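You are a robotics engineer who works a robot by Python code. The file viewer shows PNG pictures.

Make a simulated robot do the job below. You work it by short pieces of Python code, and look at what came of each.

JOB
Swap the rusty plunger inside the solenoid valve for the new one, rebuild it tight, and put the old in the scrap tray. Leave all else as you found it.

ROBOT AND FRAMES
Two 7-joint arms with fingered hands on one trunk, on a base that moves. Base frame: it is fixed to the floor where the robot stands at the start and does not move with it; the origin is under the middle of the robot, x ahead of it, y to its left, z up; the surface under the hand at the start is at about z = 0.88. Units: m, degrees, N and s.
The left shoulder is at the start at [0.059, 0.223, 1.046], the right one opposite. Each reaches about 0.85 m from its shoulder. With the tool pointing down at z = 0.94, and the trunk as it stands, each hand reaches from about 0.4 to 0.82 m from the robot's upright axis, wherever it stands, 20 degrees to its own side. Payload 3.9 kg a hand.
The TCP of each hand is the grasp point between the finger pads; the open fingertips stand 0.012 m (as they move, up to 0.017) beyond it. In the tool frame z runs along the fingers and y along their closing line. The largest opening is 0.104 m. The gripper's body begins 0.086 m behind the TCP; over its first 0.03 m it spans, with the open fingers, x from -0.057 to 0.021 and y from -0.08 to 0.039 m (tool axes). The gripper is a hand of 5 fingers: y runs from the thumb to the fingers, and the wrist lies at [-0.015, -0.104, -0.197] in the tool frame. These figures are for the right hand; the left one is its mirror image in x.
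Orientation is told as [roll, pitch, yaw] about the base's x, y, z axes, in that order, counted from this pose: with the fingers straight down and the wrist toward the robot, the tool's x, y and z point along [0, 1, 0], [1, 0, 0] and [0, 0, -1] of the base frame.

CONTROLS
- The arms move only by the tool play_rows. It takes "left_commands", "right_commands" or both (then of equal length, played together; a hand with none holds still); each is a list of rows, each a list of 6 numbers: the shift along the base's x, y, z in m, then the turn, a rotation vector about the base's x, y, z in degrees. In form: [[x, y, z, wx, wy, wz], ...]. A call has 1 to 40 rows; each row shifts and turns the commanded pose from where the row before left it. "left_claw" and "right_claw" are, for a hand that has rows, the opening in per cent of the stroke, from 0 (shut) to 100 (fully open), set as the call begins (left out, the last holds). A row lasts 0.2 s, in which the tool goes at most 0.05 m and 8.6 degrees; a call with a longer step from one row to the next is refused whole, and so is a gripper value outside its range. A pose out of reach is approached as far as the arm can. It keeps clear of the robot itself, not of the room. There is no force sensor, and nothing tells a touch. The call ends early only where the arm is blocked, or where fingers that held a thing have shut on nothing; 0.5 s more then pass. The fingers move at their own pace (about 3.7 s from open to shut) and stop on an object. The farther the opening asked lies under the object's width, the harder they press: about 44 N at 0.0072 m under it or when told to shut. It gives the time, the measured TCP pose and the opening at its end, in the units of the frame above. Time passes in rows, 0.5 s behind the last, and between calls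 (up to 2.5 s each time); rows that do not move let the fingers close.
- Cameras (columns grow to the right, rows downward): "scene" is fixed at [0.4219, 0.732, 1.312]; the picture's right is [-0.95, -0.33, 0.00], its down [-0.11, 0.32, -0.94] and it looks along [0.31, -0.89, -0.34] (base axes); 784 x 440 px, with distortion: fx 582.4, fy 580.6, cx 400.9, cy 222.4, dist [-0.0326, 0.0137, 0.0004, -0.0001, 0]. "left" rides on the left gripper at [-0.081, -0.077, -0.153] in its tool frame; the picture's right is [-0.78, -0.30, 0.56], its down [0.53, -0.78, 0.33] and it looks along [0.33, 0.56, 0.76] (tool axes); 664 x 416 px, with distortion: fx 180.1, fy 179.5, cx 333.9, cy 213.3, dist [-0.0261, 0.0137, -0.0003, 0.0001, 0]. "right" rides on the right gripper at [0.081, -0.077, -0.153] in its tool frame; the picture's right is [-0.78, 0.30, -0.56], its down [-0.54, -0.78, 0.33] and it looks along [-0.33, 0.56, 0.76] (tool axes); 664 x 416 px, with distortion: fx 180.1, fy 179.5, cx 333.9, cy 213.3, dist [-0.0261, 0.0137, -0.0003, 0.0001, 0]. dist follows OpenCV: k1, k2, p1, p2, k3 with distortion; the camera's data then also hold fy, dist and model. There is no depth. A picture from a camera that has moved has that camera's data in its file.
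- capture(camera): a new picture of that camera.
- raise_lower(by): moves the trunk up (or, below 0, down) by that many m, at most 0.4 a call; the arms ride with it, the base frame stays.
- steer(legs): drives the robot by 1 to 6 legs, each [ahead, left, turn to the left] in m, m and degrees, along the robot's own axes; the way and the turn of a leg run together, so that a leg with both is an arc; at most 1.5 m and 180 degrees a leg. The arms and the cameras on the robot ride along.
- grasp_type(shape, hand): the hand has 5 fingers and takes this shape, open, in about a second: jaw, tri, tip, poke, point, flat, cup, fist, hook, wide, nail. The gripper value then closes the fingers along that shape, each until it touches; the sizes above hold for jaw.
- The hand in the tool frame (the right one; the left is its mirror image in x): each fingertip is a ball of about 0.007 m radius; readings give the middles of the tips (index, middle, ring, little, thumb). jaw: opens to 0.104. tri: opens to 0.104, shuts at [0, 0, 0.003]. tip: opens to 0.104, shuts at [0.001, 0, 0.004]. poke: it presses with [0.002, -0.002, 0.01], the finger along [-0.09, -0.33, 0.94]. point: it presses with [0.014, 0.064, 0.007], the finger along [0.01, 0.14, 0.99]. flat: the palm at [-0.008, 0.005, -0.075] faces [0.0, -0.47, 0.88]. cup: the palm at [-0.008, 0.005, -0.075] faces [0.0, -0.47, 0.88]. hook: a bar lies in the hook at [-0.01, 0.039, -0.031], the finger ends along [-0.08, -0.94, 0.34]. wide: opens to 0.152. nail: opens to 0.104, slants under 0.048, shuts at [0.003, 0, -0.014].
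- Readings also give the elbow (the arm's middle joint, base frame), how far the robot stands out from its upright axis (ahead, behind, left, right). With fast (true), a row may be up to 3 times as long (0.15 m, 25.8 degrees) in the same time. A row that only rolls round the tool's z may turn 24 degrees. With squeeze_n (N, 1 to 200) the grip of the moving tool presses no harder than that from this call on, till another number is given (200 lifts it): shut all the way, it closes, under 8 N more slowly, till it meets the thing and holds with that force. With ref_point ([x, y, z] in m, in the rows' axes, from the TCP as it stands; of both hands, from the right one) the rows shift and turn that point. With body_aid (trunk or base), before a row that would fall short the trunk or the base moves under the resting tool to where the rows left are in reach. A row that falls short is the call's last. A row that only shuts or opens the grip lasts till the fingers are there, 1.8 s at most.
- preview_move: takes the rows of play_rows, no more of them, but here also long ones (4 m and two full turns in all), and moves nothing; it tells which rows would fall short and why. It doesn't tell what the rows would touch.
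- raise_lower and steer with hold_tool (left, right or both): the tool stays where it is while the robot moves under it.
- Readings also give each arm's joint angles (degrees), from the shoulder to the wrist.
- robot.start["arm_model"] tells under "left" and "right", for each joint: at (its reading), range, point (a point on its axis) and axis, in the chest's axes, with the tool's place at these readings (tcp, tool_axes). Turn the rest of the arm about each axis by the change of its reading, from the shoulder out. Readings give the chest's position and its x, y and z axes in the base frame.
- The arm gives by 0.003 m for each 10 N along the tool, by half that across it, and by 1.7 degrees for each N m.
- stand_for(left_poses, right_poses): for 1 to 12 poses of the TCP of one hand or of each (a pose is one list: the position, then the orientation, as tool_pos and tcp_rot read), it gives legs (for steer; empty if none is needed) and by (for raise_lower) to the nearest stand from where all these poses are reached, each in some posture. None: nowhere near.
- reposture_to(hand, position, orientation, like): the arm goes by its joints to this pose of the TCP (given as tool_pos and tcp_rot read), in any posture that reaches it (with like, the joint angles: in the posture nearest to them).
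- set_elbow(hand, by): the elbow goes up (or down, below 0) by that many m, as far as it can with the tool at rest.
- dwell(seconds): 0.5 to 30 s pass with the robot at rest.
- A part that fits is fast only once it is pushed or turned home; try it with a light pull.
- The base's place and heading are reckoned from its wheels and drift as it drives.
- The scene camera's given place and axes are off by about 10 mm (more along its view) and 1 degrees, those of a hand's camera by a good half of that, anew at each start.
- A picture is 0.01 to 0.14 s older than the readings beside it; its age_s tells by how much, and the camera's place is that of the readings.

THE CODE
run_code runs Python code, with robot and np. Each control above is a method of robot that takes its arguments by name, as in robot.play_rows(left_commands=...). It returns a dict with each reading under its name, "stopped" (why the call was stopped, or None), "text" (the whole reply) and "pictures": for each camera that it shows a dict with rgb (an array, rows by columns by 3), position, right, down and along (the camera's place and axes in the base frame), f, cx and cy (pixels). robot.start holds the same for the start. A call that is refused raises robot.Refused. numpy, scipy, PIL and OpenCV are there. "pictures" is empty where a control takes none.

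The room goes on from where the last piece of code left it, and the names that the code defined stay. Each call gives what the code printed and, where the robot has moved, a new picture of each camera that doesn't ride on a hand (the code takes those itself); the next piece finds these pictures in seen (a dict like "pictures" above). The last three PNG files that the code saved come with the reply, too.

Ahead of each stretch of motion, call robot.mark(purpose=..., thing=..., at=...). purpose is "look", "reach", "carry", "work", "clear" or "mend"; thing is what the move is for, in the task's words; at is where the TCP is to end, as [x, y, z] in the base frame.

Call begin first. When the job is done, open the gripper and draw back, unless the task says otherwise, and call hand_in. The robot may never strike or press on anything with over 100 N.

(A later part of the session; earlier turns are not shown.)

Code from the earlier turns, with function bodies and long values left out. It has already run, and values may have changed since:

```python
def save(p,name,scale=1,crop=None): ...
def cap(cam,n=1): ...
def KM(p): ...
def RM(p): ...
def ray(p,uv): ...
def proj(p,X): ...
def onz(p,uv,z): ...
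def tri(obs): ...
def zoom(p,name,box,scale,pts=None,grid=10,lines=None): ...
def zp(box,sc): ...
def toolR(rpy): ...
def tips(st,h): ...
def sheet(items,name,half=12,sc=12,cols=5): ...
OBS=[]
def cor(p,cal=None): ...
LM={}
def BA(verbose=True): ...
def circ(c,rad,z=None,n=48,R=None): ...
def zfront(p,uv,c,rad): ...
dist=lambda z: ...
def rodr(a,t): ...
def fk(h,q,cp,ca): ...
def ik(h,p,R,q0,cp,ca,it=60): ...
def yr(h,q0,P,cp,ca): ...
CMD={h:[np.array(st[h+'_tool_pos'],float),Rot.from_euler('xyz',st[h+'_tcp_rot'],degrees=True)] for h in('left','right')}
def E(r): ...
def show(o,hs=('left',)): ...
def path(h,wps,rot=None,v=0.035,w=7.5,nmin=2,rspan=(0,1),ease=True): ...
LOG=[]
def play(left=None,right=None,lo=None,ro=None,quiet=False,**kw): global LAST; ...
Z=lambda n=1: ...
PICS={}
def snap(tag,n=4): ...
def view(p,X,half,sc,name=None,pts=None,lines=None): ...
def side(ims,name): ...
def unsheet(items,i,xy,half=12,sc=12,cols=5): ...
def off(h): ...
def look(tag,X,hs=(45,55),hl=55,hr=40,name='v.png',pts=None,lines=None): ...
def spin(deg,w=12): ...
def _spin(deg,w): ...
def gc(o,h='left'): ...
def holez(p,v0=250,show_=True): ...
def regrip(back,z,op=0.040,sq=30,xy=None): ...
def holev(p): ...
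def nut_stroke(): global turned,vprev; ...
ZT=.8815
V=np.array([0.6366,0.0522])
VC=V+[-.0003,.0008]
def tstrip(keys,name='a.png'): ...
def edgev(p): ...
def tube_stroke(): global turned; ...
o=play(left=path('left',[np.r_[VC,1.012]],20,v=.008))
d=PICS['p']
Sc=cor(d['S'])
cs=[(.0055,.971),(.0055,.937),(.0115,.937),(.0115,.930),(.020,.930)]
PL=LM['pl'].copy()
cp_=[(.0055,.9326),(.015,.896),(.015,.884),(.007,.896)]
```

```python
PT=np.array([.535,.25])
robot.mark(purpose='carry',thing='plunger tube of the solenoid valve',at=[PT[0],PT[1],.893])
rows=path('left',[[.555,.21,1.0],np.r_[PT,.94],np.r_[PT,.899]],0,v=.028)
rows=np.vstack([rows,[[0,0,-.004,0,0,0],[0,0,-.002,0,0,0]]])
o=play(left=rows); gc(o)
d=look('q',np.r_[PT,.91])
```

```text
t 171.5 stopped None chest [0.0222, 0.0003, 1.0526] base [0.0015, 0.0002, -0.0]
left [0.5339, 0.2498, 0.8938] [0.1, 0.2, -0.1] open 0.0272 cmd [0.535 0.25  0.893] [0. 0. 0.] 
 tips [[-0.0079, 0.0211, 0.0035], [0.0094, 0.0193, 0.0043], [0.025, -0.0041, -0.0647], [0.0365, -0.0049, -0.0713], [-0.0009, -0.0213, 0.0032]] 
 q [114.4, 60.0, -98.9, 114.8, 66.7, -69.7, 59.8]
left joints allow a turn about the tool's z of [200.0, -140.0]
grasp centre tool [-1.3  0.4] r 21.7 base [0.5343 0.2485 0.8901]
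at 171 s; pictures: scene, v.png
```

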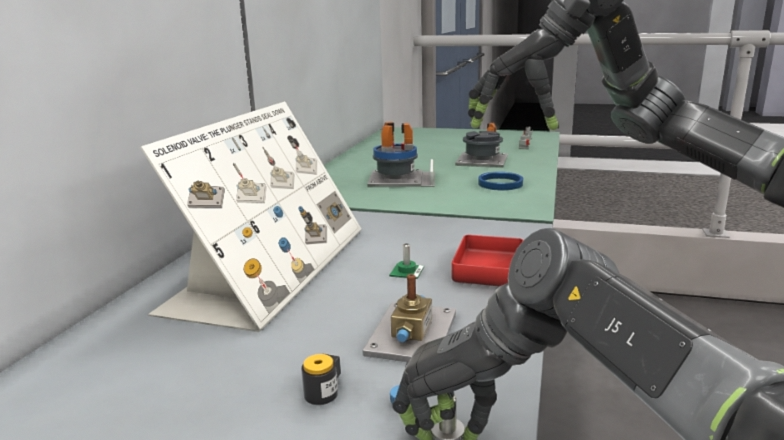

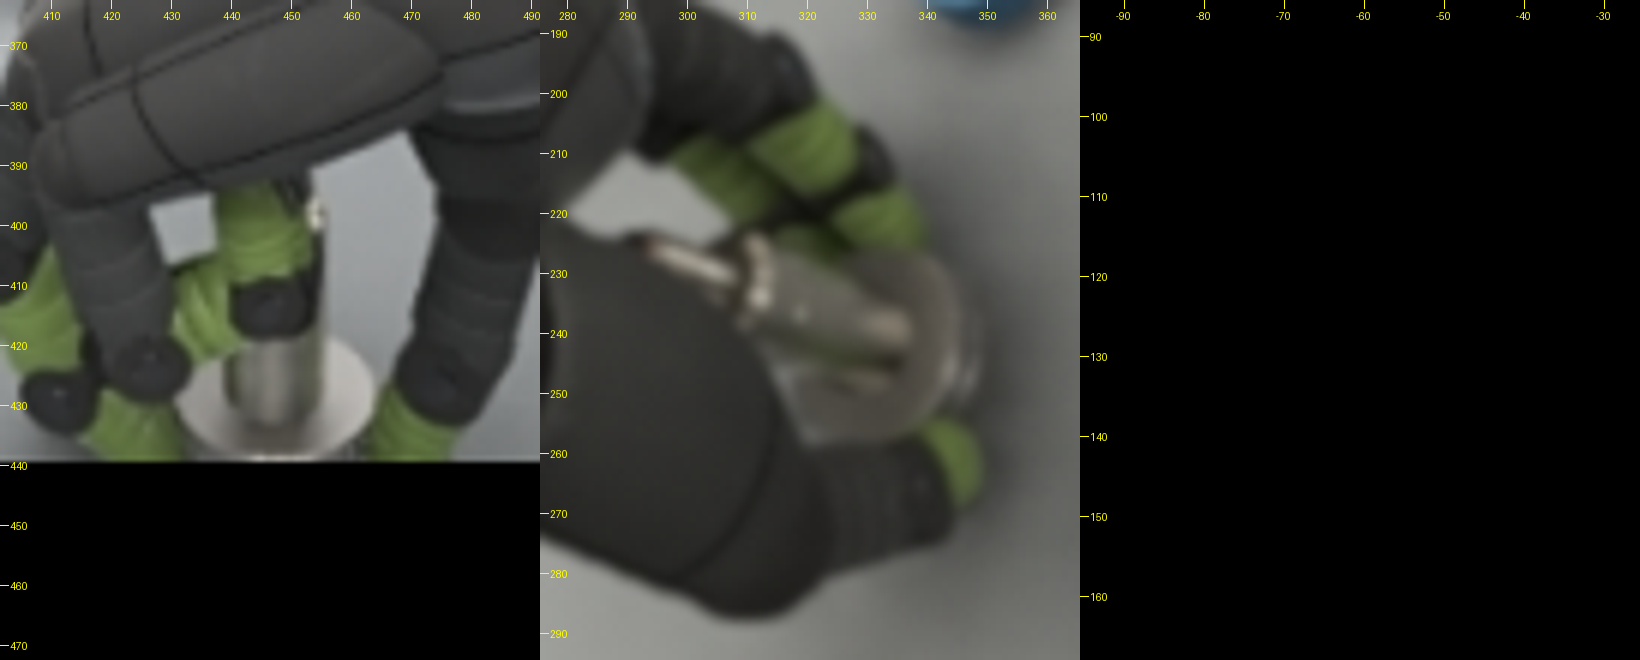

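```python
robot.mark(purpose='clear',thing='plunger tube of the solenoid valve',at=[.52,.26,1.0])
o=play(left=Z(1),lo=.046,quiet=True)
o=play(left=path('left',[np.r_[PT,.98],[.52,.26,1.0]],v=.03))
robot.mark(purpose='reach',thing='rusty plunger',at=[V[0],V[1],.963])
o=robot.grasp_type(shape='tri',hand='right'); LAST=o
o=play(right=path('right',[np.r_[V+[-.003,-.008],1.04],np.r_[V,.992]],15,v=.03),ro=.032)
d=look('r',np.r_[V,.965],pts=tips(o,'right')[[0,1,4]])
save(d['R'],'r.png',2)
```

```text
t 174.7 stopped None chest [0.0219, 0.0003, 1.053] base [0.0015, 0.0002, -0.0]
left [0.5186, 0.2592, 0.9985] [0.1, 0.2, -0.1] open 0.0458 cmd [0.52 0.26 1.  ] [0. 0. 0.] 
 tips [[-0.0082, 0.0299, 0.0037], [0.0095, 0.0295, 0.0039], [0.0257, -0.0072, -0.0557], [0.0364, -0.0081, -0.0618], [0.0001, -0.0318, 0.0031]] 
 q [125.1, 60.2, -92.3, 111.7, 79.9, -80.6, 52.4]
left joints allow a turn about the tool's z of [160.0, -150.0]
t 179.5 stopped None chest [0.0223, -0.0001, 1.0535] base [0.0015, 0.0002, -0.0]
right [0.6355, 0.0519, 0.9933] [0.0, 0.2, 15.0] open 0.0304 cmd [0.6366 0.0522 0.992 ] [ 0.  0. 15.] 
 tips [[0.0089, 0.0238, 0.0042], [-0.0092, 0.0228, 0.004], [-0.0245, -0.007, -0.0549], [-0.0371, -0.0078, -0.0628], [0.0, -0.0236, 0.0025]] 
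 q [108.3, 5.8, -75.1, 66.7, -114.8, 81.6, -135.1]
right joints allow a turn about the tool's z of [60.0, -30.0]
at 179 s; pictures: scene, v.png, r.png
```

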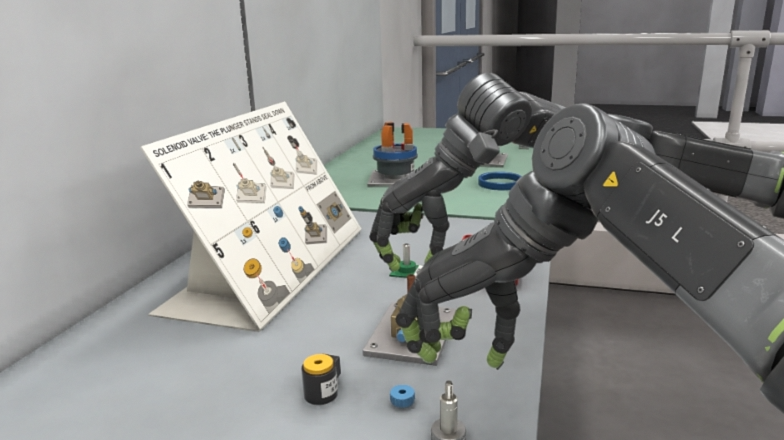

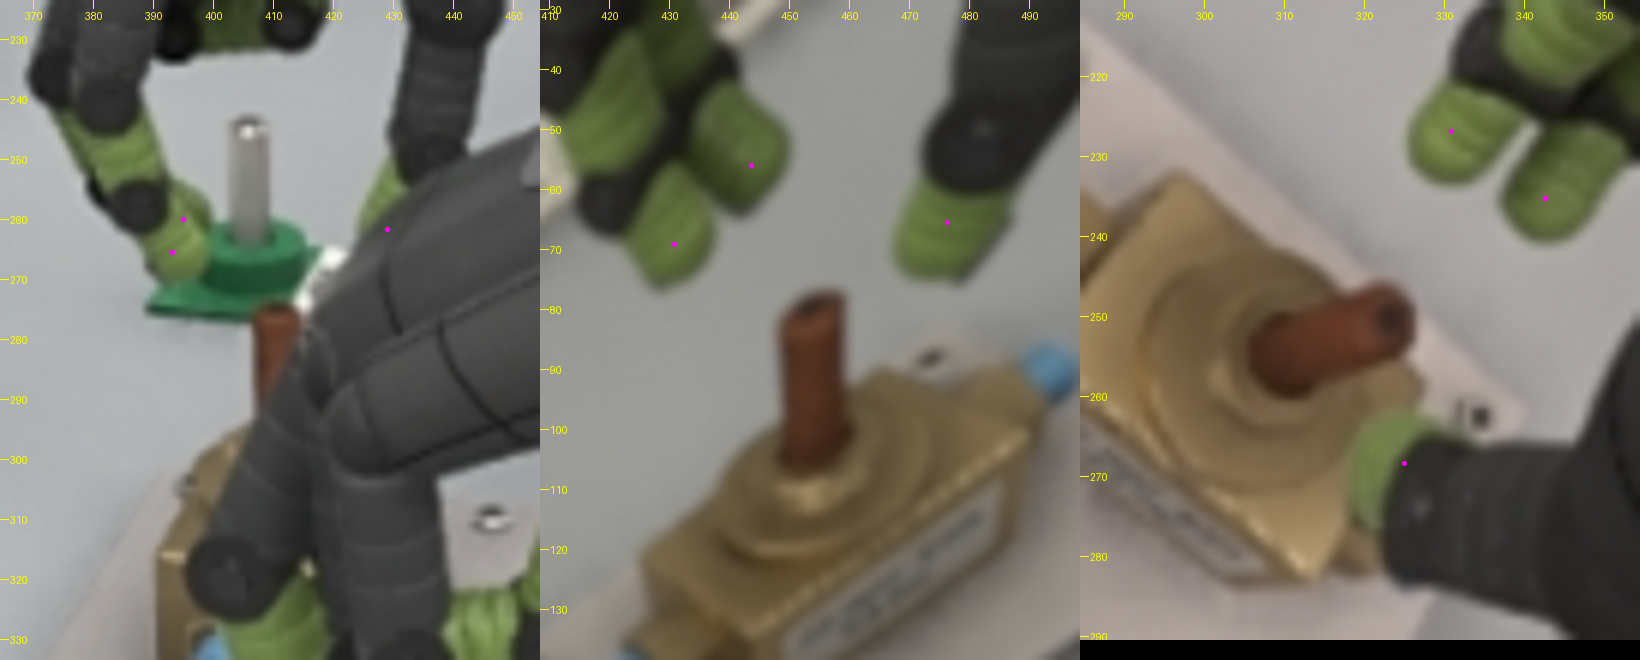

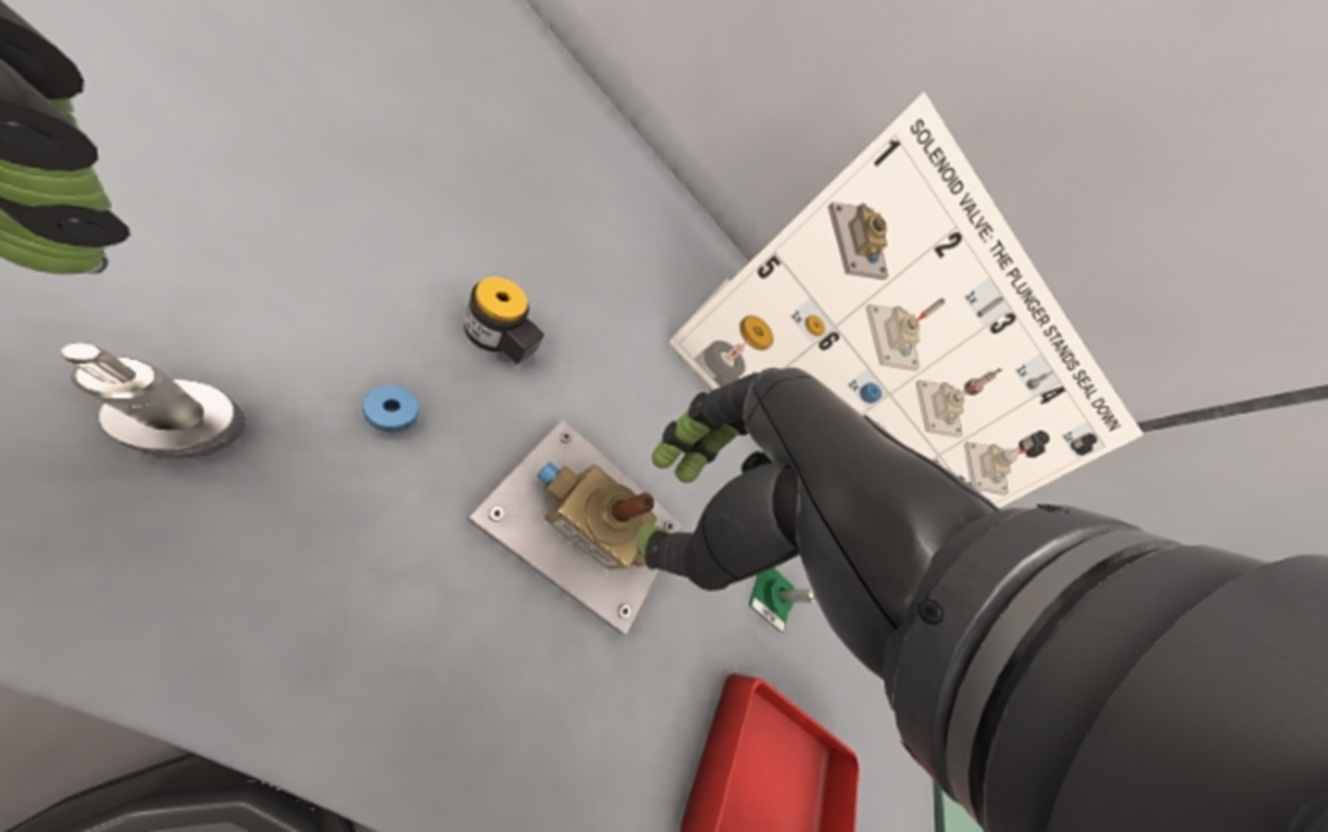

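```python
o=play(right=path('right',[np.r_[V+[-.001,0],.963]],v=.012),ro=.026,quiet=True); print(o['right_tool_pos'])
o=play(right=Z(1),ro=0,squeeze_n=9); gc(o,'right')
d=look('s',np.r_[V,.96],name='s.png')
```

```text
[0.6349, 0.0524, 0.9654]
t 182.5 stopped None chest [0.0224, 0.0, 1.0534] base [0.0015, 0.0002, -0.0]
right [0.6345, 0.0528, 0.9649] [0.0, 0.2, 15.0] open 0.0024 cmd [0.6356 0.0522 0.963 ] [ 0.  0. 15.] 
 tips [[0.0086, 0.0054, 0.0042], [-0.0092, 0.0096, 0.0037], [-0.0249, -0.0072, -0.0607], [-0.0354, -0.0069, -0.0667], [0.0005, -0.0104, 0.0034]] 
 q [105.7, 6.8, -76.8, 69.2, -116.6, 79.6, -133.0]
right joints allow a turn about the tool's z of [70.0, -30.0]
grasp centre tool [-1.9  0.8] r 11.4 base [0.6357 0.0512 0.9611]
at 182 s; pictures: scene, s.png
```

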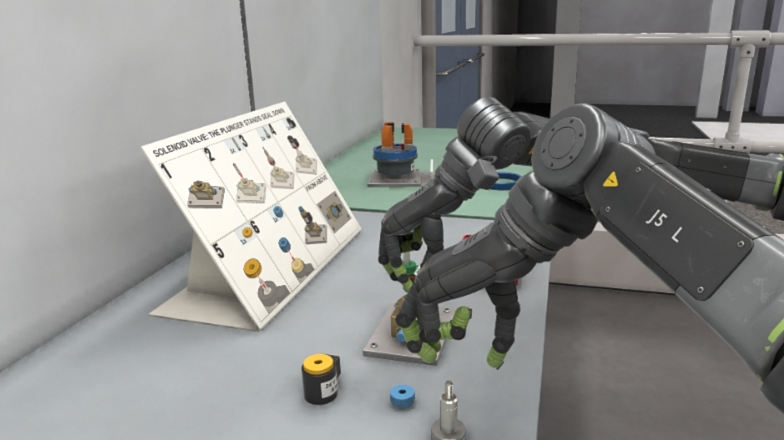

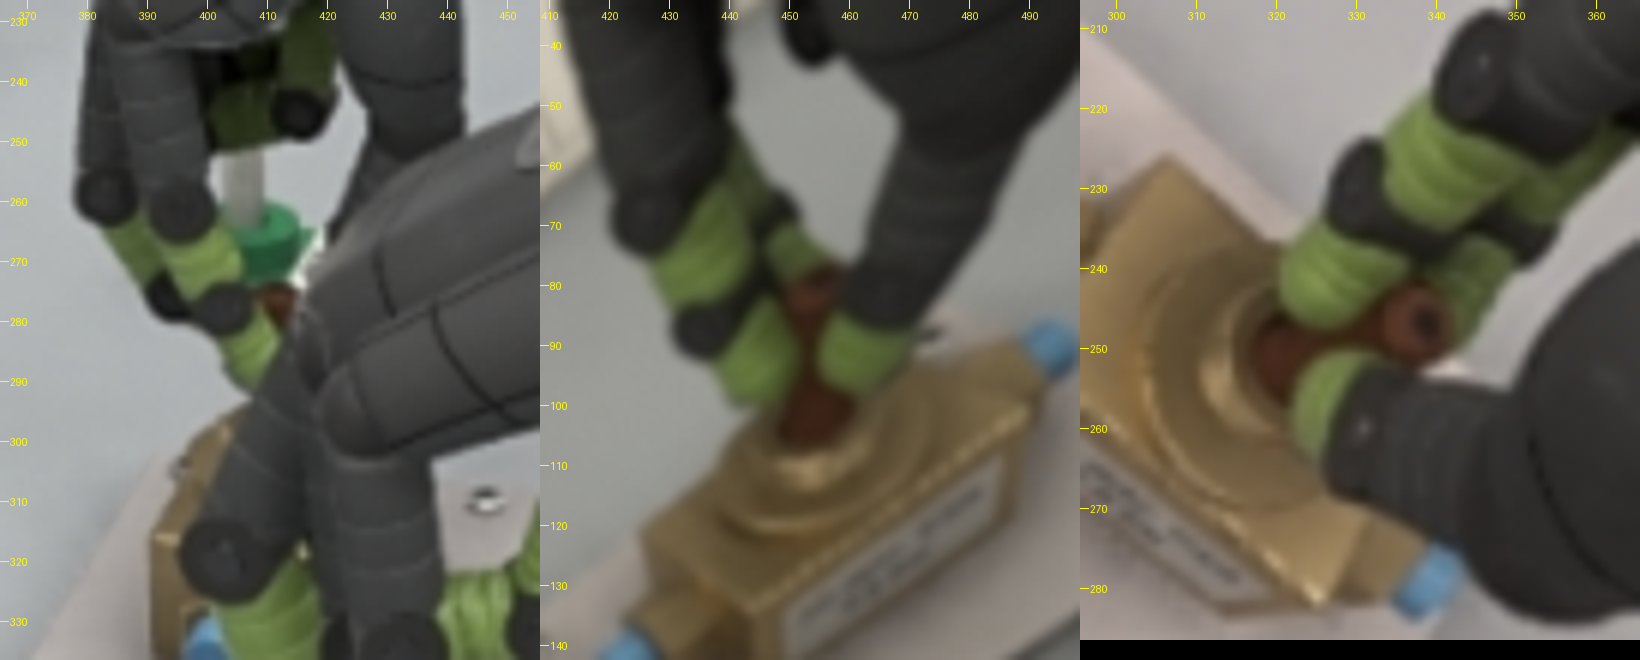

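```python
robot.mark(purpose='carry',thing='rusty plunger',at=[V[0],V[1],1.005])
o=play(right=path('right',[CMD['right'][0]+[0,0,.042]],v=.008)); gc(o,'right')
d=look('u',np.r_[V,.97])
```

```text
t 184.4 stopped None chest [0.0223, 0.0001, 1.0534] base [0.0015, 0.0002, -0.0]
right [0.6346, 0.0523, 1.0049] [-0.1, 0.2, 15.0] open 0.0024 cmd [0.6356 0.0522 1.005 ] [ 0.  0. 15.] 
 tips [[0.0086, 0.0054, 0.0042], [-0.0092, 0.0096, 0.0037], [-0.0245, -0.0042, -0.0662], [-0.0373, -0.0061, -0.0707], [0.0005, -0.0104, 0.0034]] 
 q [109.8, 5.2, -75.0, 65.2, -113.7, 82.0, -135.8]
right joints allow a turn about the tool's z of [60.0, -30.0]
grasp centre tool [-1.9  0.8] r 11.4 base [0.6358 0.0507 1.0011]
at 184 s; pictures: scene, v.png
```

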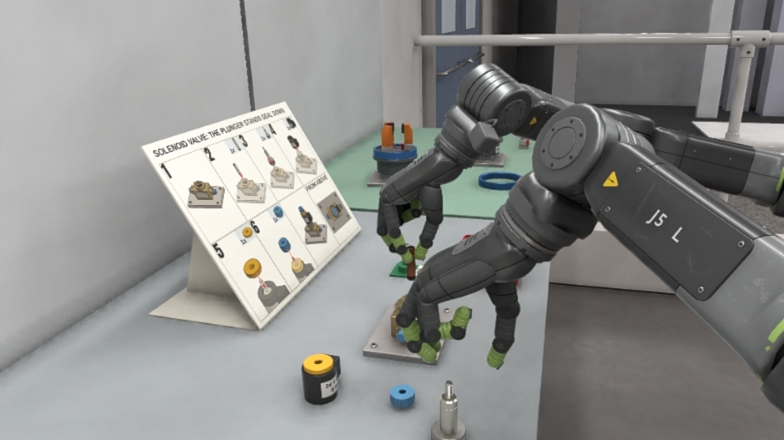

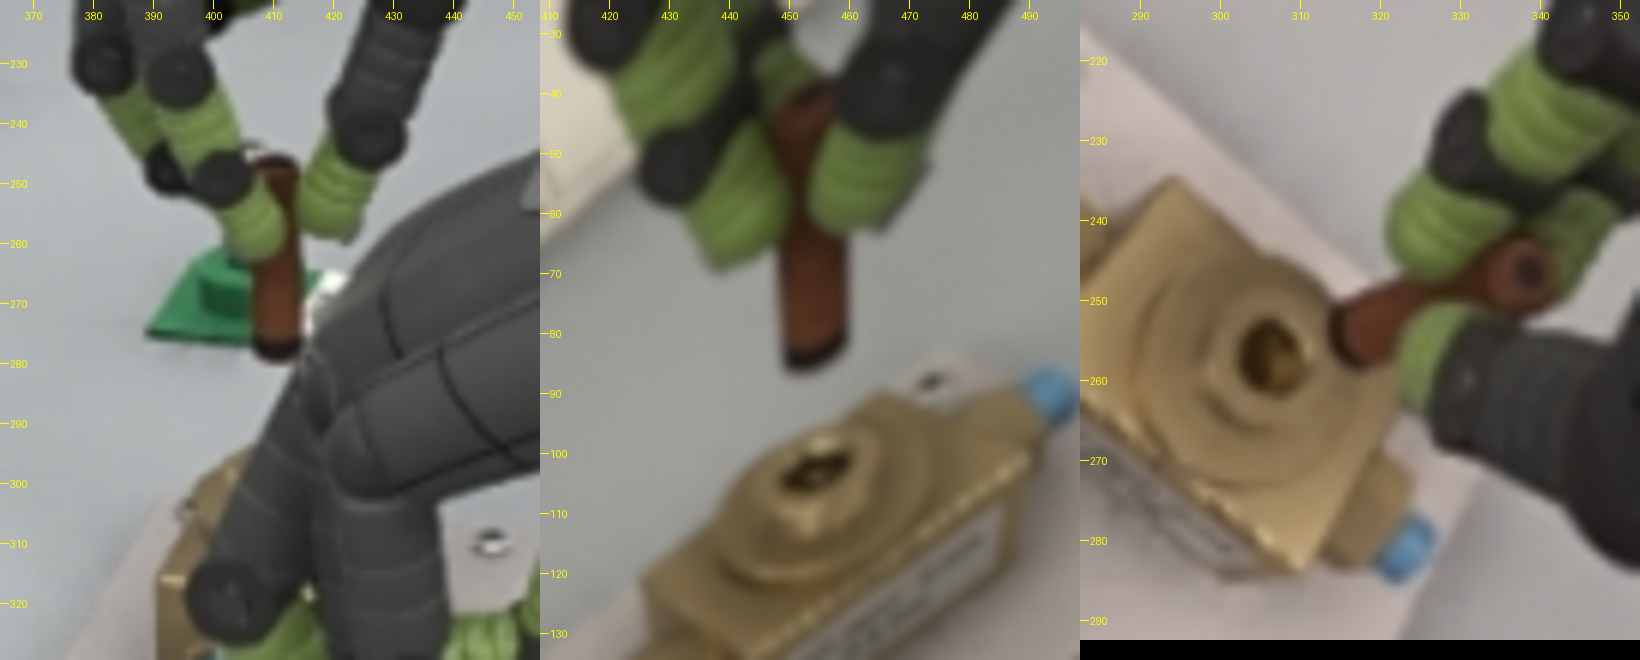

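```python
d=PICS['u']
G={'bore':np.r_[V,.938],'nutP':np.array([.602,.2005,.8955]),'washP':np.array([.6985,.216,.927]),'studP':np.array([.535,.25,.955])}
G['sFR']=LM['sFL']+LM['sNR']-LM['sNL']
it=[(d['R'],proj(cor(d['R']),LM[n])[0],n) for n in ('sNL','sNR','sFL','cNL','cNR','bTL','bTR','bBL','pl')]
it+=[(d['L'],proj(cor(d['L']),LM[n])[0],n) for n in ('sNL','sNR','sFL')]
it+=[(d[c],proj(cor(d[c]),G[n])[0],n) for n,cs_ in (('bore','LR'),('nutP','SLR'),('washP','SLR'),('studP','SLR'),('sFR','L')) for c in cs_]
it+=[(PICS['j']['L'],proj(cor(PICS['j']['L']),G['sFR'])[0],'sFR')]
sheet(it,'a.png')
```

```text
at 184 s; pictures: a.png
```

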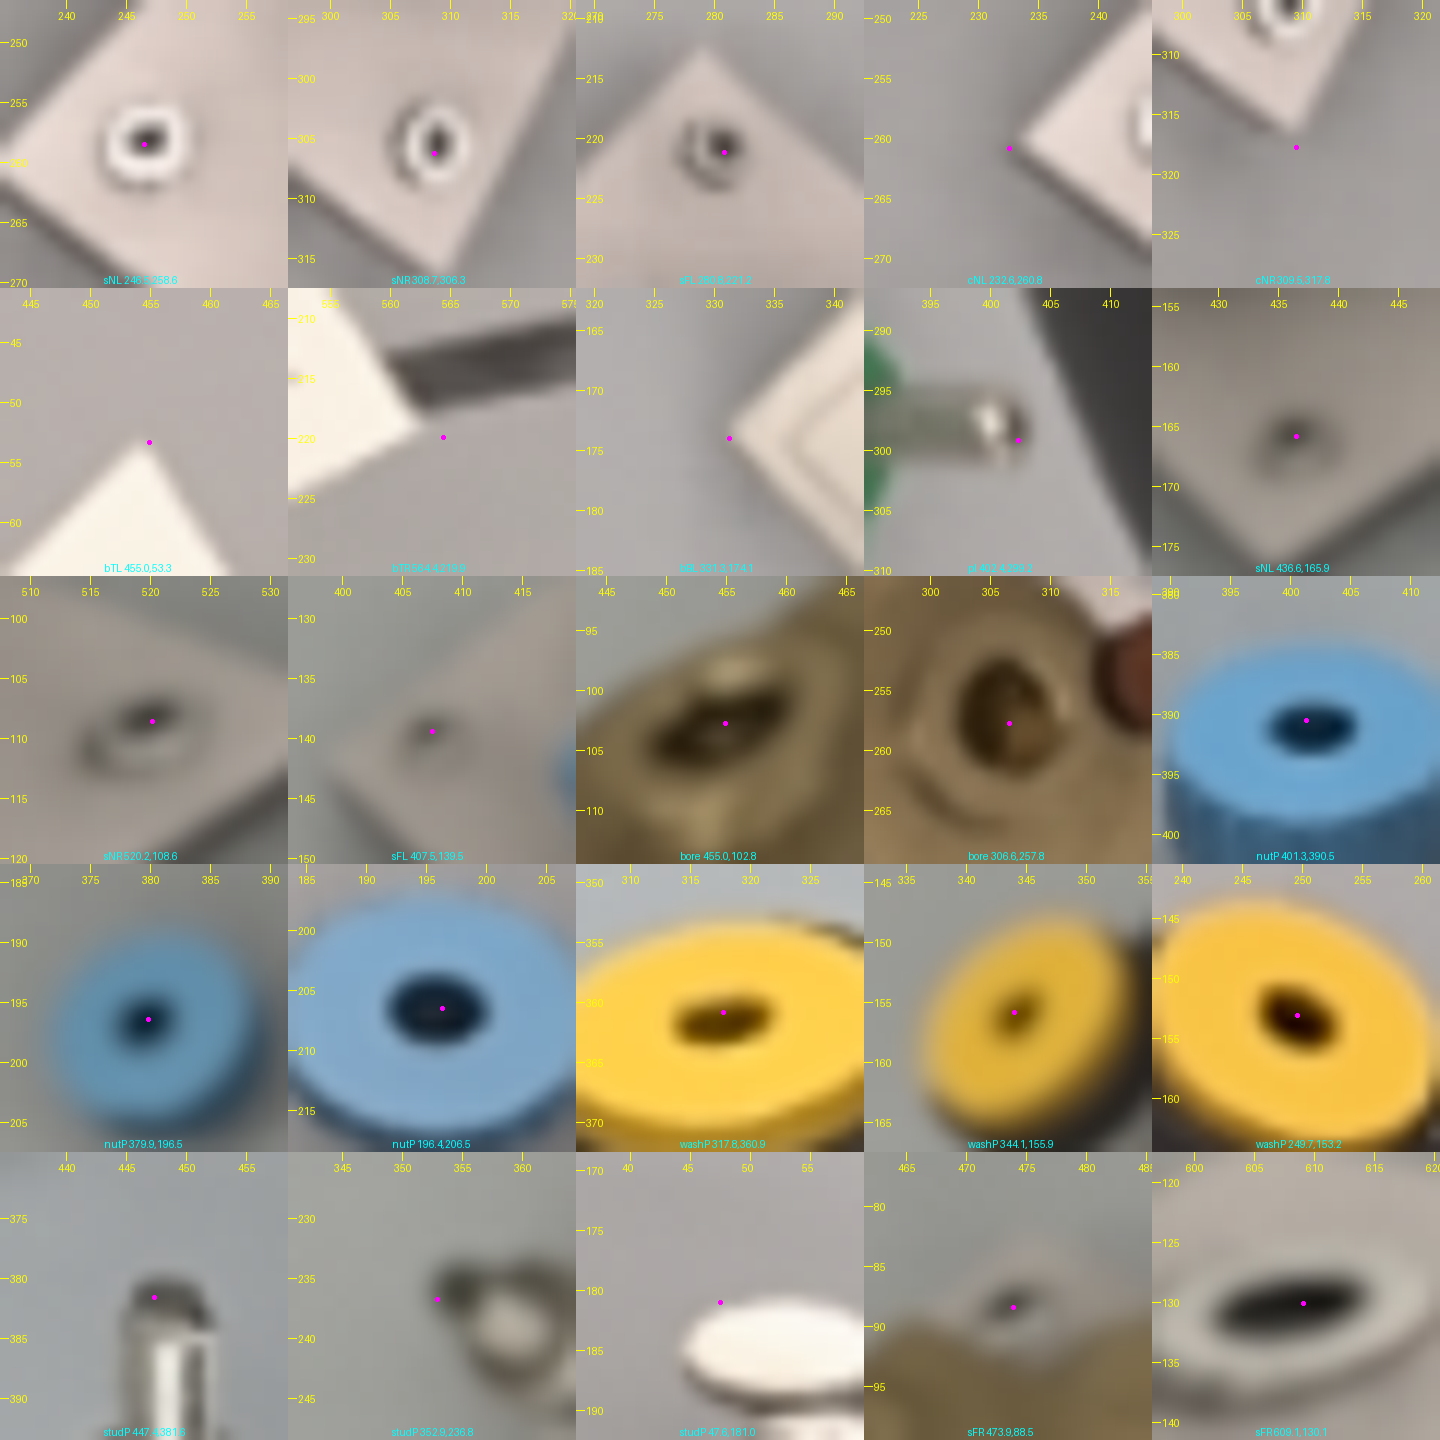

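```python
xy=[(148,140),(438,143),(723,146),(1012,142),(1299,137),(144,434),(428,427),(727,431),(1008,424),(1295,434),(148,718),(427,731),(720,727),(1008,717),(1311,729),(144,1022),(437,1010),(723,1021),(1016,1014),(1298,1017),(166,1298),(452,1288),(788,1346),(1010,1304),(1290,1305)]
for i in range(25): OBS.append((it[i][0],it[i][2],unsheet(it,i,xy[i]),1.5 if i in(22,24) else .5))
OBS.append((PICS['p']['S'],'bore',(411.1,296.9),.4))
BA()
LM0={k:v.copy() for k,v in LM.items()}
robot.mark(purpose='carry',thing='rusty plunger',at=[.52,-.34,.98])
o=play(right=path('right',[[.55,-.2,1.005],[.52,-.34,.98]],v=.035)); gc(o,'right')
robot.mark(purpose='reach',thing='new plunger',at=[PL[0],PL[1],.925])
o=robot.steer(legs=[[.07,0,0]]); LAST=o; show(o,('left','right'))
```

```text
S [ 7.6  5.7 -0.9] [ 0.14  0.02 -1.39] [1.  1.  1.6]
L [-0.7  1.7 -6.2] [ 0.15 -0.54  1.09] [0.4 0.4 0.4]
R [ 2.4 -0.9 -9.9] [-0.61 -0.28 -0.71] [0.5 0.6 0.5]
bBL [0.8465 0.1101 0.8848] [1.1 0.7 1. ]
bBR [ 0.8621 -0.3103  0.8852] [2.2 3.  2.4]
bTL [0.9957 0.1163 1.1462] [1.6 0.9 0.8]
bTR [ 1.0114 -0.3034  1.1459] [2.2 2.2 1. ]
bore [0.6367 0.0528 0.9381] [0.6 0.7 0.9]
cFL [0.6822 0.1245 0.8894] [0.6 0.5 0.8]
cFR [ 0.6906 -0.0136  0.8896] [0.8 1.  0.8]
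cNL [0.5831 0.1184 0.8894] [0.4 0.4 0.7]
cNR [ 0.592  -0.0205  0.8894] [0.4 0.5 0.8]
edge [ 0.488  -0.456   0.8804] [1.1 2.6 1.6]
edge2 [ 0.4884 -0.4772  0.8789] [1.1 3.5 2.4]
foot [1.0373 0.1187 0.8841] [2.4 1.9 1.7]
gFL [ 0.7324 -0.1176  0.8828] [1.  1.2 1.4]
gNL [ 0.6825 -0.1213  0.8809] [1.2 1.3 1.9]
gNR [ 0.6855 -0.1701  0.8843] [1.4 1.8 2.5]
nut [0.6367 0.0522 1.0074] [0.5 0.4 0.7]
nutE [0.603  0.2007 0.9023] [0.5 0.5 0.8]
nutP [0.6016 0.2013 0.895 ] [0.5 0.5 0.9]
pl [ 0.7084 -0.1435  0.932 ] [1.  1.3 1.3]
sFL [0.6715 0.1123 0.8934] [0.6 0.5 1. ]
sFR [ 0.6786 -0.0031  0.8935] [1.3 1.6 2. ]
sNL [0.5956 0.1077 0.8936] [0.4 0.3 0.9]
sNR [ 0.6025 -0.0076  0.8937] [0.5 0.6 0.9]
studP [0.535  0.2483 0.9538] [0.5 0.6 0.7]
washP [0.6989 0.2163 0.9261] [0.7 0.6 0.8]
res R edge [ 0.1 -0.8]
res L edge [ 1.1 -0.7]
res R [ 0.4787     -0.16839668  1.14239948] [ 0.3 -1.6]
res L [0.6013     0.25939547 1.15241013] [-0.6  1. ]
res L [0.6031     0.29350066 1.15535061] [-0.5  0.9]
res L [0.63298087 0.02071784 1.03461536] [ 0.2 -0.7]
res R [0.63059256 0.08257248 1.03630035] [-2.3 -1.2]
rms 0.5708877817816811
t 188.3 stopped None chest [0.0217, 0.0, 1.0528] base [0.0015, 0.0002, -0.0]
right [0.5196, -0.3406, 0.9803] [0.0, 0.2, 15.0] open 0.003 cmd [ 0.52 -0.34  0.98] [ 0.  0. 15.] 
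 tips [[0.0087, 0.0041, 0.004], [-0.0096, 0.0091, 0.0038], [-0.0245, -0.0042, -0.0662], [-0.0373, -0.0061, -0.0707], [0.0005, -0.0104, 0.0034]] 
 q [97.2, 70.1, -62.1, 104.9, -96.6, 79.9, -160.8]
right joints allow a turn about the tool's z of [160.0, 0.0]
grasp centre tool [-2.1  0.6] r 11.3 base [ 0.5207 -0.3425  0.9766]
t 190.1 stopped None chest [0.0909, -0.0008, 1.0537] base [0.0706, 0.0044, 0.1]
left [0.5887, 0.2572, 1.0003] [0.1, -0.1, -0.2] open 0.0458 cmd [0.52 0.26 1.  ] [0. 0. 0.] 
 tips [[-0.0082, 0.0299, 0.0037], [0.0095, 0.0295, 0.0039], [0.0257, -0.0072, -0.0557], [0.0364, -0.0081, -0.0618], [0.0001, -0.0318, 0.0031]] 
 q [125.0, 60.2, -92.4, 111.7, 79.6, -80.3, 52.5]
right [0.589, -0.3402, 0.9805] [0.0, 0.1, 15.0] open 0.003 cmd [ 0.52 -0.34  0.98] [ 0.  0. 15.] 
 tips [[0.0087, 0.0041, 0.004], [-0.0096, 0.0091, 0.0038], [-0.0245, -0.0042, -0.0662], [-0.0373, -0.0061, -0.0707], [0.0005, -0.0104, 0.0034]] 
 q [97.2, 70.2, -62.0, 105.0, -96.6, 79.9, -160.8]
at 190 s; pictures: scene
```

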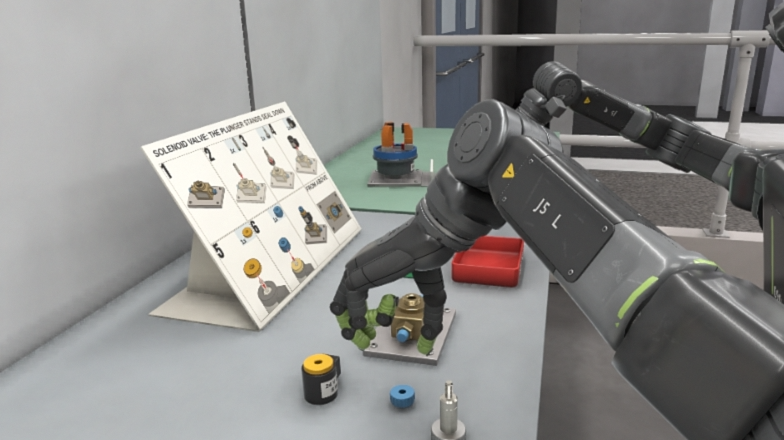

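```python
CMD['left']=[CMD['left'][0]+np.array(o['left_tool_pos'])-LOG[-1]['left_tool_pos'],E([0,-.2,-.1])]
CMD['right']=[CMD['right'][0]+np.array(o['right_tool_pos'])-LOG[-1]['right_tool_pos'],CMD['right'][1]]
print(LOG[-1]['left_tool_pos'],LOG[-1]['left_tcp_rot'],CMD['left'][0])
d=snap('v')
it=[(d['L'],proj(cor(d['L']),LM[n])[0],n) for n in ('sNL','sNR','sFL','bore','nutP','washP','studP','bBL','pl')]
it+=[(d['R'],proj(cor(d['R']),LM[n])[0],n) for n in ('sNR','sFR','bore','pl','bBL','bBR')]
sheet(it,'a.png'); save(d['R'],'r.png',2)
PL=LM['pl'].copy()
for yaw in (0,-20):
    print(robot.preview_move(left_commands=[list(np.r_[PL[:2],1.0]-CMD['left'][0])+[0,0,yaw],[0,0,-.077,0,0,0]])['text'][:200])
```

```text
[0.5185, 0.2573, 0.9984] [0.2, 0.2, -0.1] [0.5902 0.2599 1.0019]
every row is in reach
left fingertips at the last pose, as now bent (base frame): [[0.737, -0.154, 0.916], [0.738, -0.137, 0.916], [0.7, -0.121, 0.976], [0.699, -0.109, 0.982], [0.675, -0.146, 0.917]]
every row is in reach
left fingertips at the last pose, as now bent (base frame): [[0.733, -0.164, 0.916], [0.739, -0.148, 0.916], [0.709, -0.12, 0.976], [0.713, -0.108, 0.982], [0.677, -0.135, 0.917]
at 190 s; pictures: scene, a.png, r.png
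```

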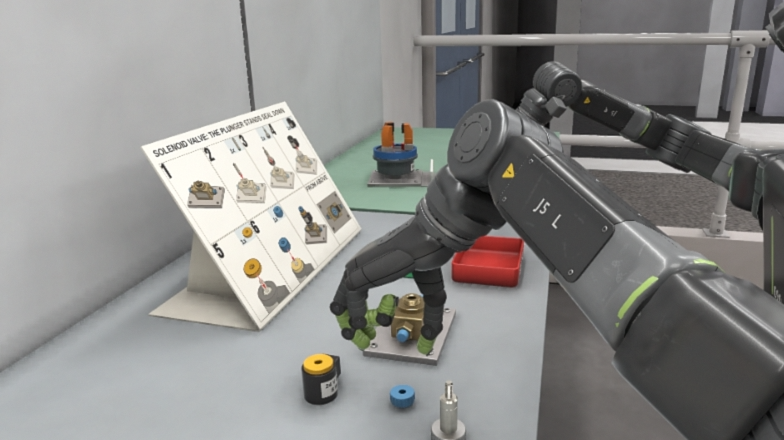

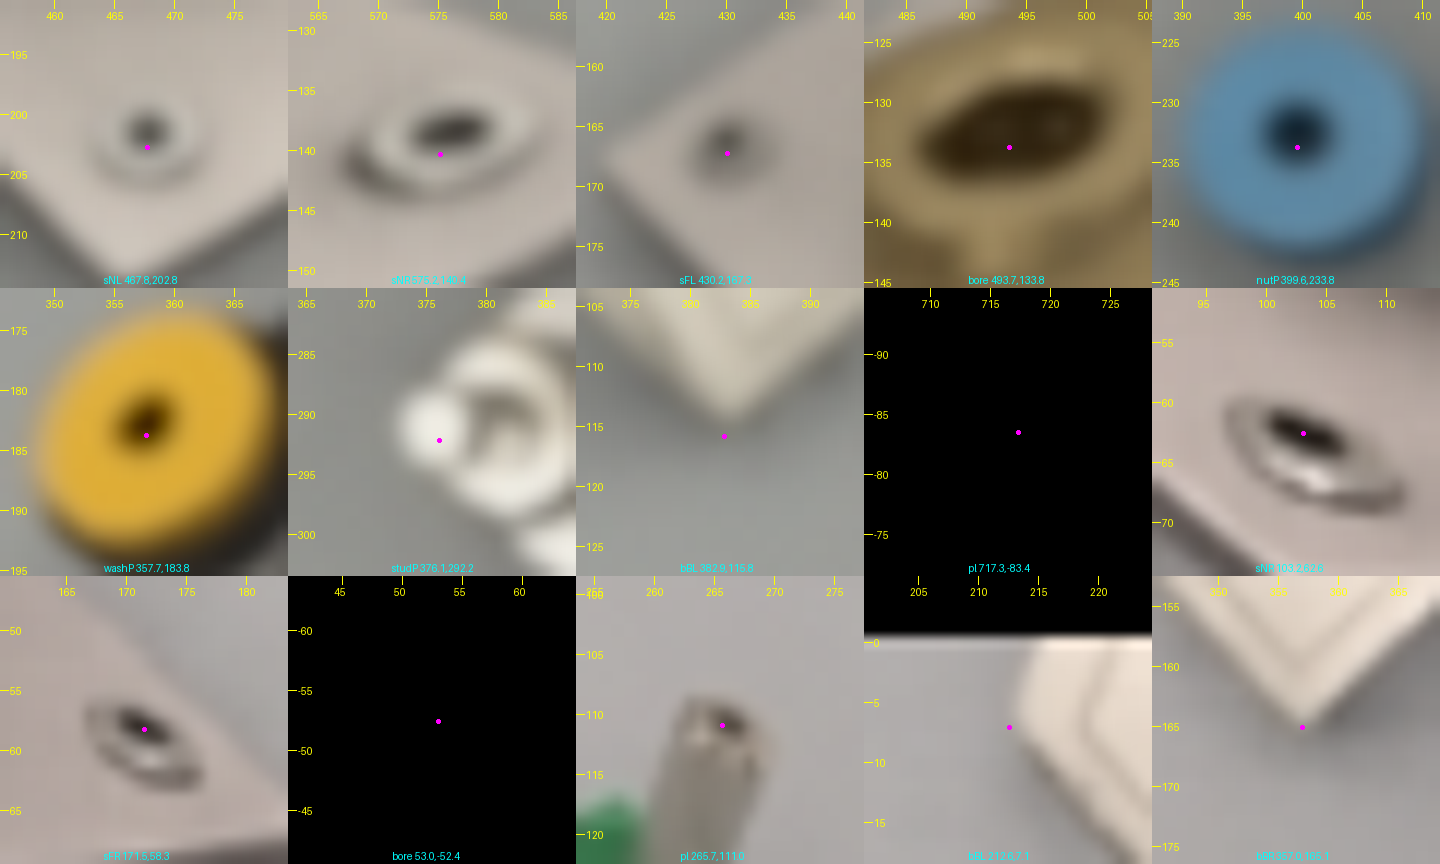

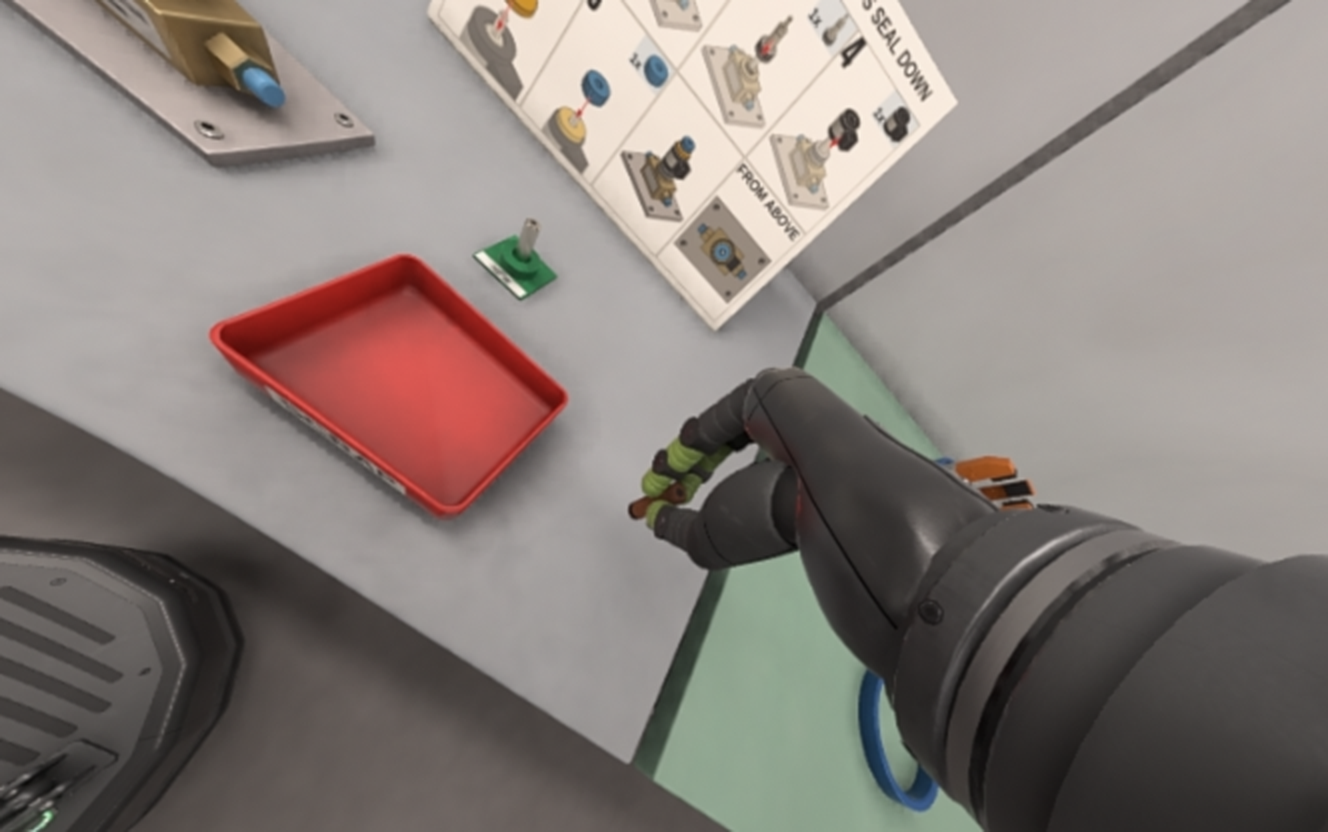

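```python
CMD['left'][0]=np.array([0.5890,0.2578,0.9995])
robot.mark(purpose='reach',thing='new plunger',at=[PL[0],PL[1],.924])
o=play(left=path('left',[np.r_[PL[:2]+[-.004,.012],.995],np.r_[PL[:2]+[-.001,0],.952]],0,v=.04),lo=.028)
d=look('w',np.r_[PL[:2],.925],lines=[circ(PL,.0055),circ(PL,.015,.896)],pts=tips(o,'left')[[0,1,4]])
```

```text
t 194.1 stopped None chest [0.0921, -0.002, 1.0547] base [0.0706, 0.0044, 0.1]
left [0.709, -0.1415, 0.9523] [0.1, 0.0, -0.2] open 0.0292 cmd [ 0.7074 -0.1435  0.952 ] [-0.  0.  0.] 
 tips [[-0.0081, 0.021, 0.0038], [0.0095, 0.0215, 0.0039], [0.0251, -0.0067, -0.0549], [0.0361, -0.0075, -0.0623], [0.0002, -0.0225, 0.0026]] 
 q [113.6, -13.5, -93.6, 46.4, 72.0, -76.0, 62.7]
left joints allow a turn about the tool's z of [70.0, -10.0]
at 194 s; pictures: scene, v.png
```

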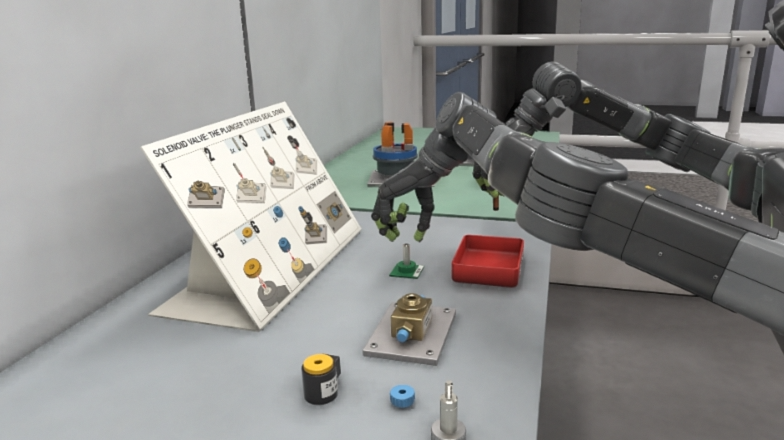

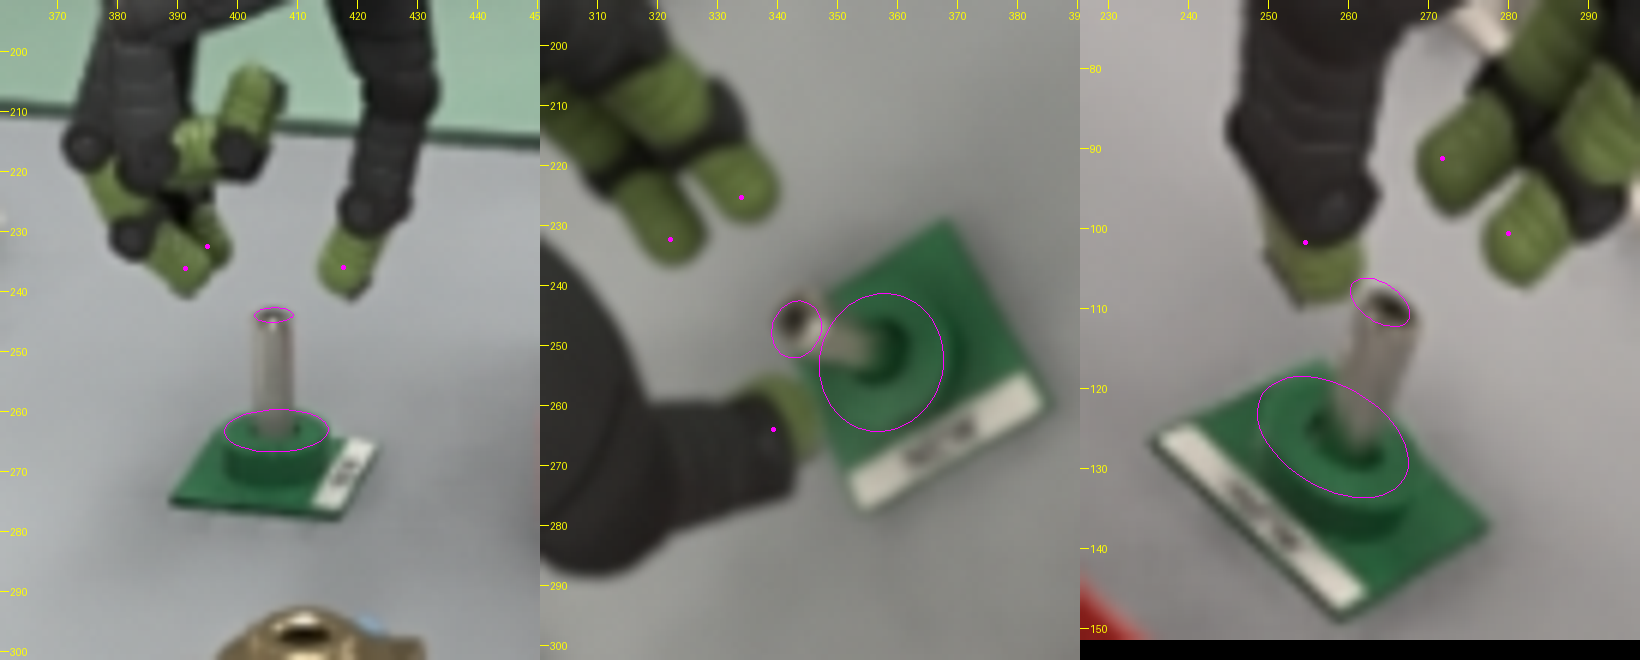

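```python
def campose(d,h='left'):
    # TCP implied by the camera's own reading
    p=d['L']; R=toolR(d['st']['left_tcp_rot']); return np.array(p['position'])-R@[-0.081,-0.077,-0.153]
a=onz(cor(d['L']),(343.0,245.7),.932); b=onz(cor(d['L']),(356.3,251),.896)
c_=onz(cor(d['R']),(265.0,109.9),.932)
print(a,b,c_,campose(d))
dl=np.r_[(a[:2]*.7+b[:2]*.3)-campose(d)[:2]+[-.001,-.0004],.9235-.9523]; print(dl)
o=play(left=path('left',[CMD['left'][0]+dl],v=.012),quiet=True); print(o['left_tool_pos'])
o=play(left=Z(1),lo=0,squeeze_n=9); gc(o)
d=look('x',np.r_[PL[:2],.915])
```

```text
[ 0.71032064 -0.14399322  0.932     ] [ 0.71090452 -0.14336056  0.896     ] [ 0.70901151 -0.14487405  0.932     ] [ 0.70948321 -0.14180236  0.9529416 ]
[ 1.26017044e-05 -2.40106017e-03 -2.88000000e-02]
[0.7082, -0.1457, 0.9228]
t 197.0 stopped None chest [0.0921, -0.0021, 1.0547] base [0.0706, 0.0044, 0.1]
left [0.7082, -0.1459, 0.9227] [0.1, 0.0, -0.2] open 0.0021 cmd [ 0.7074 -0.1459  0.9232] [-0.  0.  0.] 
 tips [[-0.0083, 0.0033, 0.0033], [0.0088, 0.0088, 0.0039], [0.0248, -0.0074, -0.0601], [0.0358, -0.0081, -0.0662], [0.0006, -0.0107, 0.0025]] 
 q [110.9, -13.5, -94.7, 47.5, 69.9, -74.4, 64.8]
left joints allow a turn about the tool's z of [70.0, -20.0]
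grasp centre tool [2.2 0.1] r 10.9 base [ 0.7083 -0.1437  0.9195]
at 197 s; pictures: scene, v.png
```

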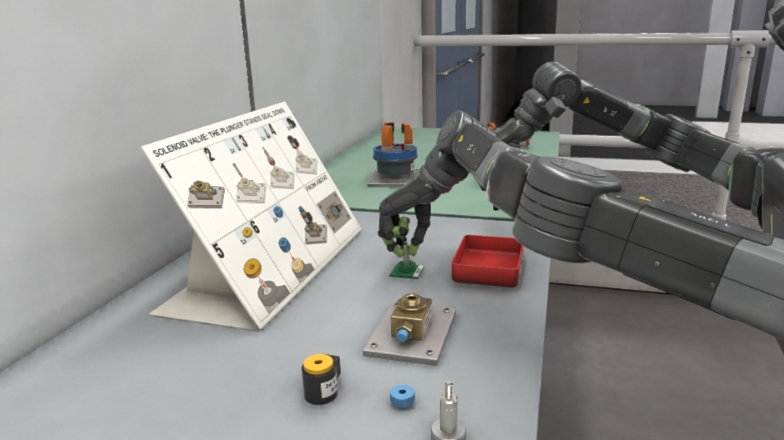

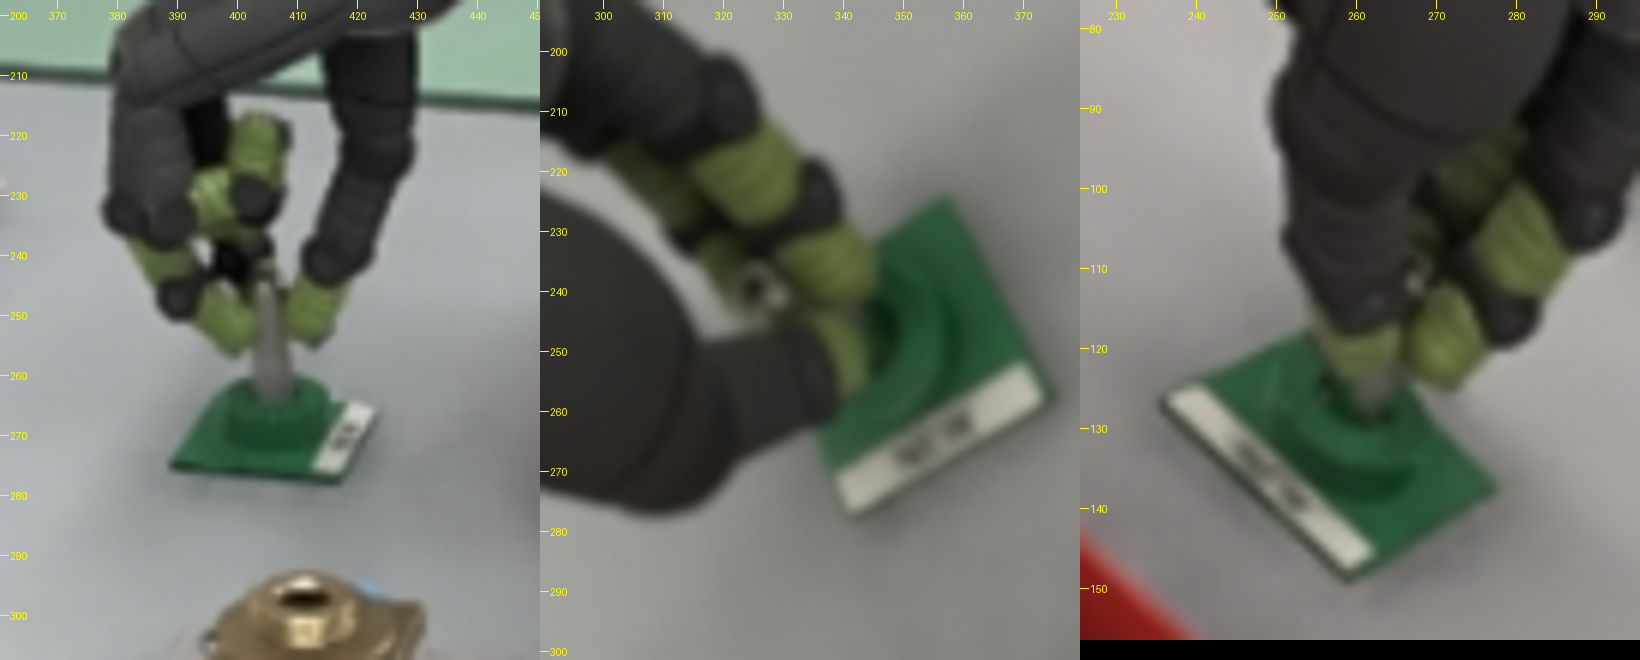

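```python
robot.mark(purpose='carry',thing='new plunger',at=[V[0],V[1],.962])
o=play(left=path('left',[CMD['left'][0]+[0,0,.04]],v=.009)); gc(o)
d=snap('y',8)
X=np.r_[PL[:2],.947]
side([view(d['S'],X,(16,26),16),view(d['L'],X,(20,26),16),view(d['R'],X,(18,26),16)],'a.png')
```

```text
t 198.8 stopped None chest [0.0921, -0.0021, 1.0547] base [0.0706, 0.0044, 0.1]
left [0.708, -0.1465, 0.9637] [0.1, 0.2, -0.2] open 0.0014 cmd [ 0.7074 -0.1459  0.9632] [-0.  0.  0.] 
 tips [[-0.0083, 0.0033, 0.0033], [0.0088, 0.0088, 0.0039], [0.0254, -0.0052, -0.0647], [0.0367, -0.005, -0.0704], [0.0004, -0.0096, 0.003]] 
 q [114.1, -14.7, -91.6, 44.0, 71.4, -77.3, 61.0]
left joints allow a turn about the tool's z of [70.0, -10.0]
grasp centre tool [1.9 0.8] r 10.5 base [ 0.7088 -0.1446  0.9603]
at 199 s; pictures: scene, a.png
```

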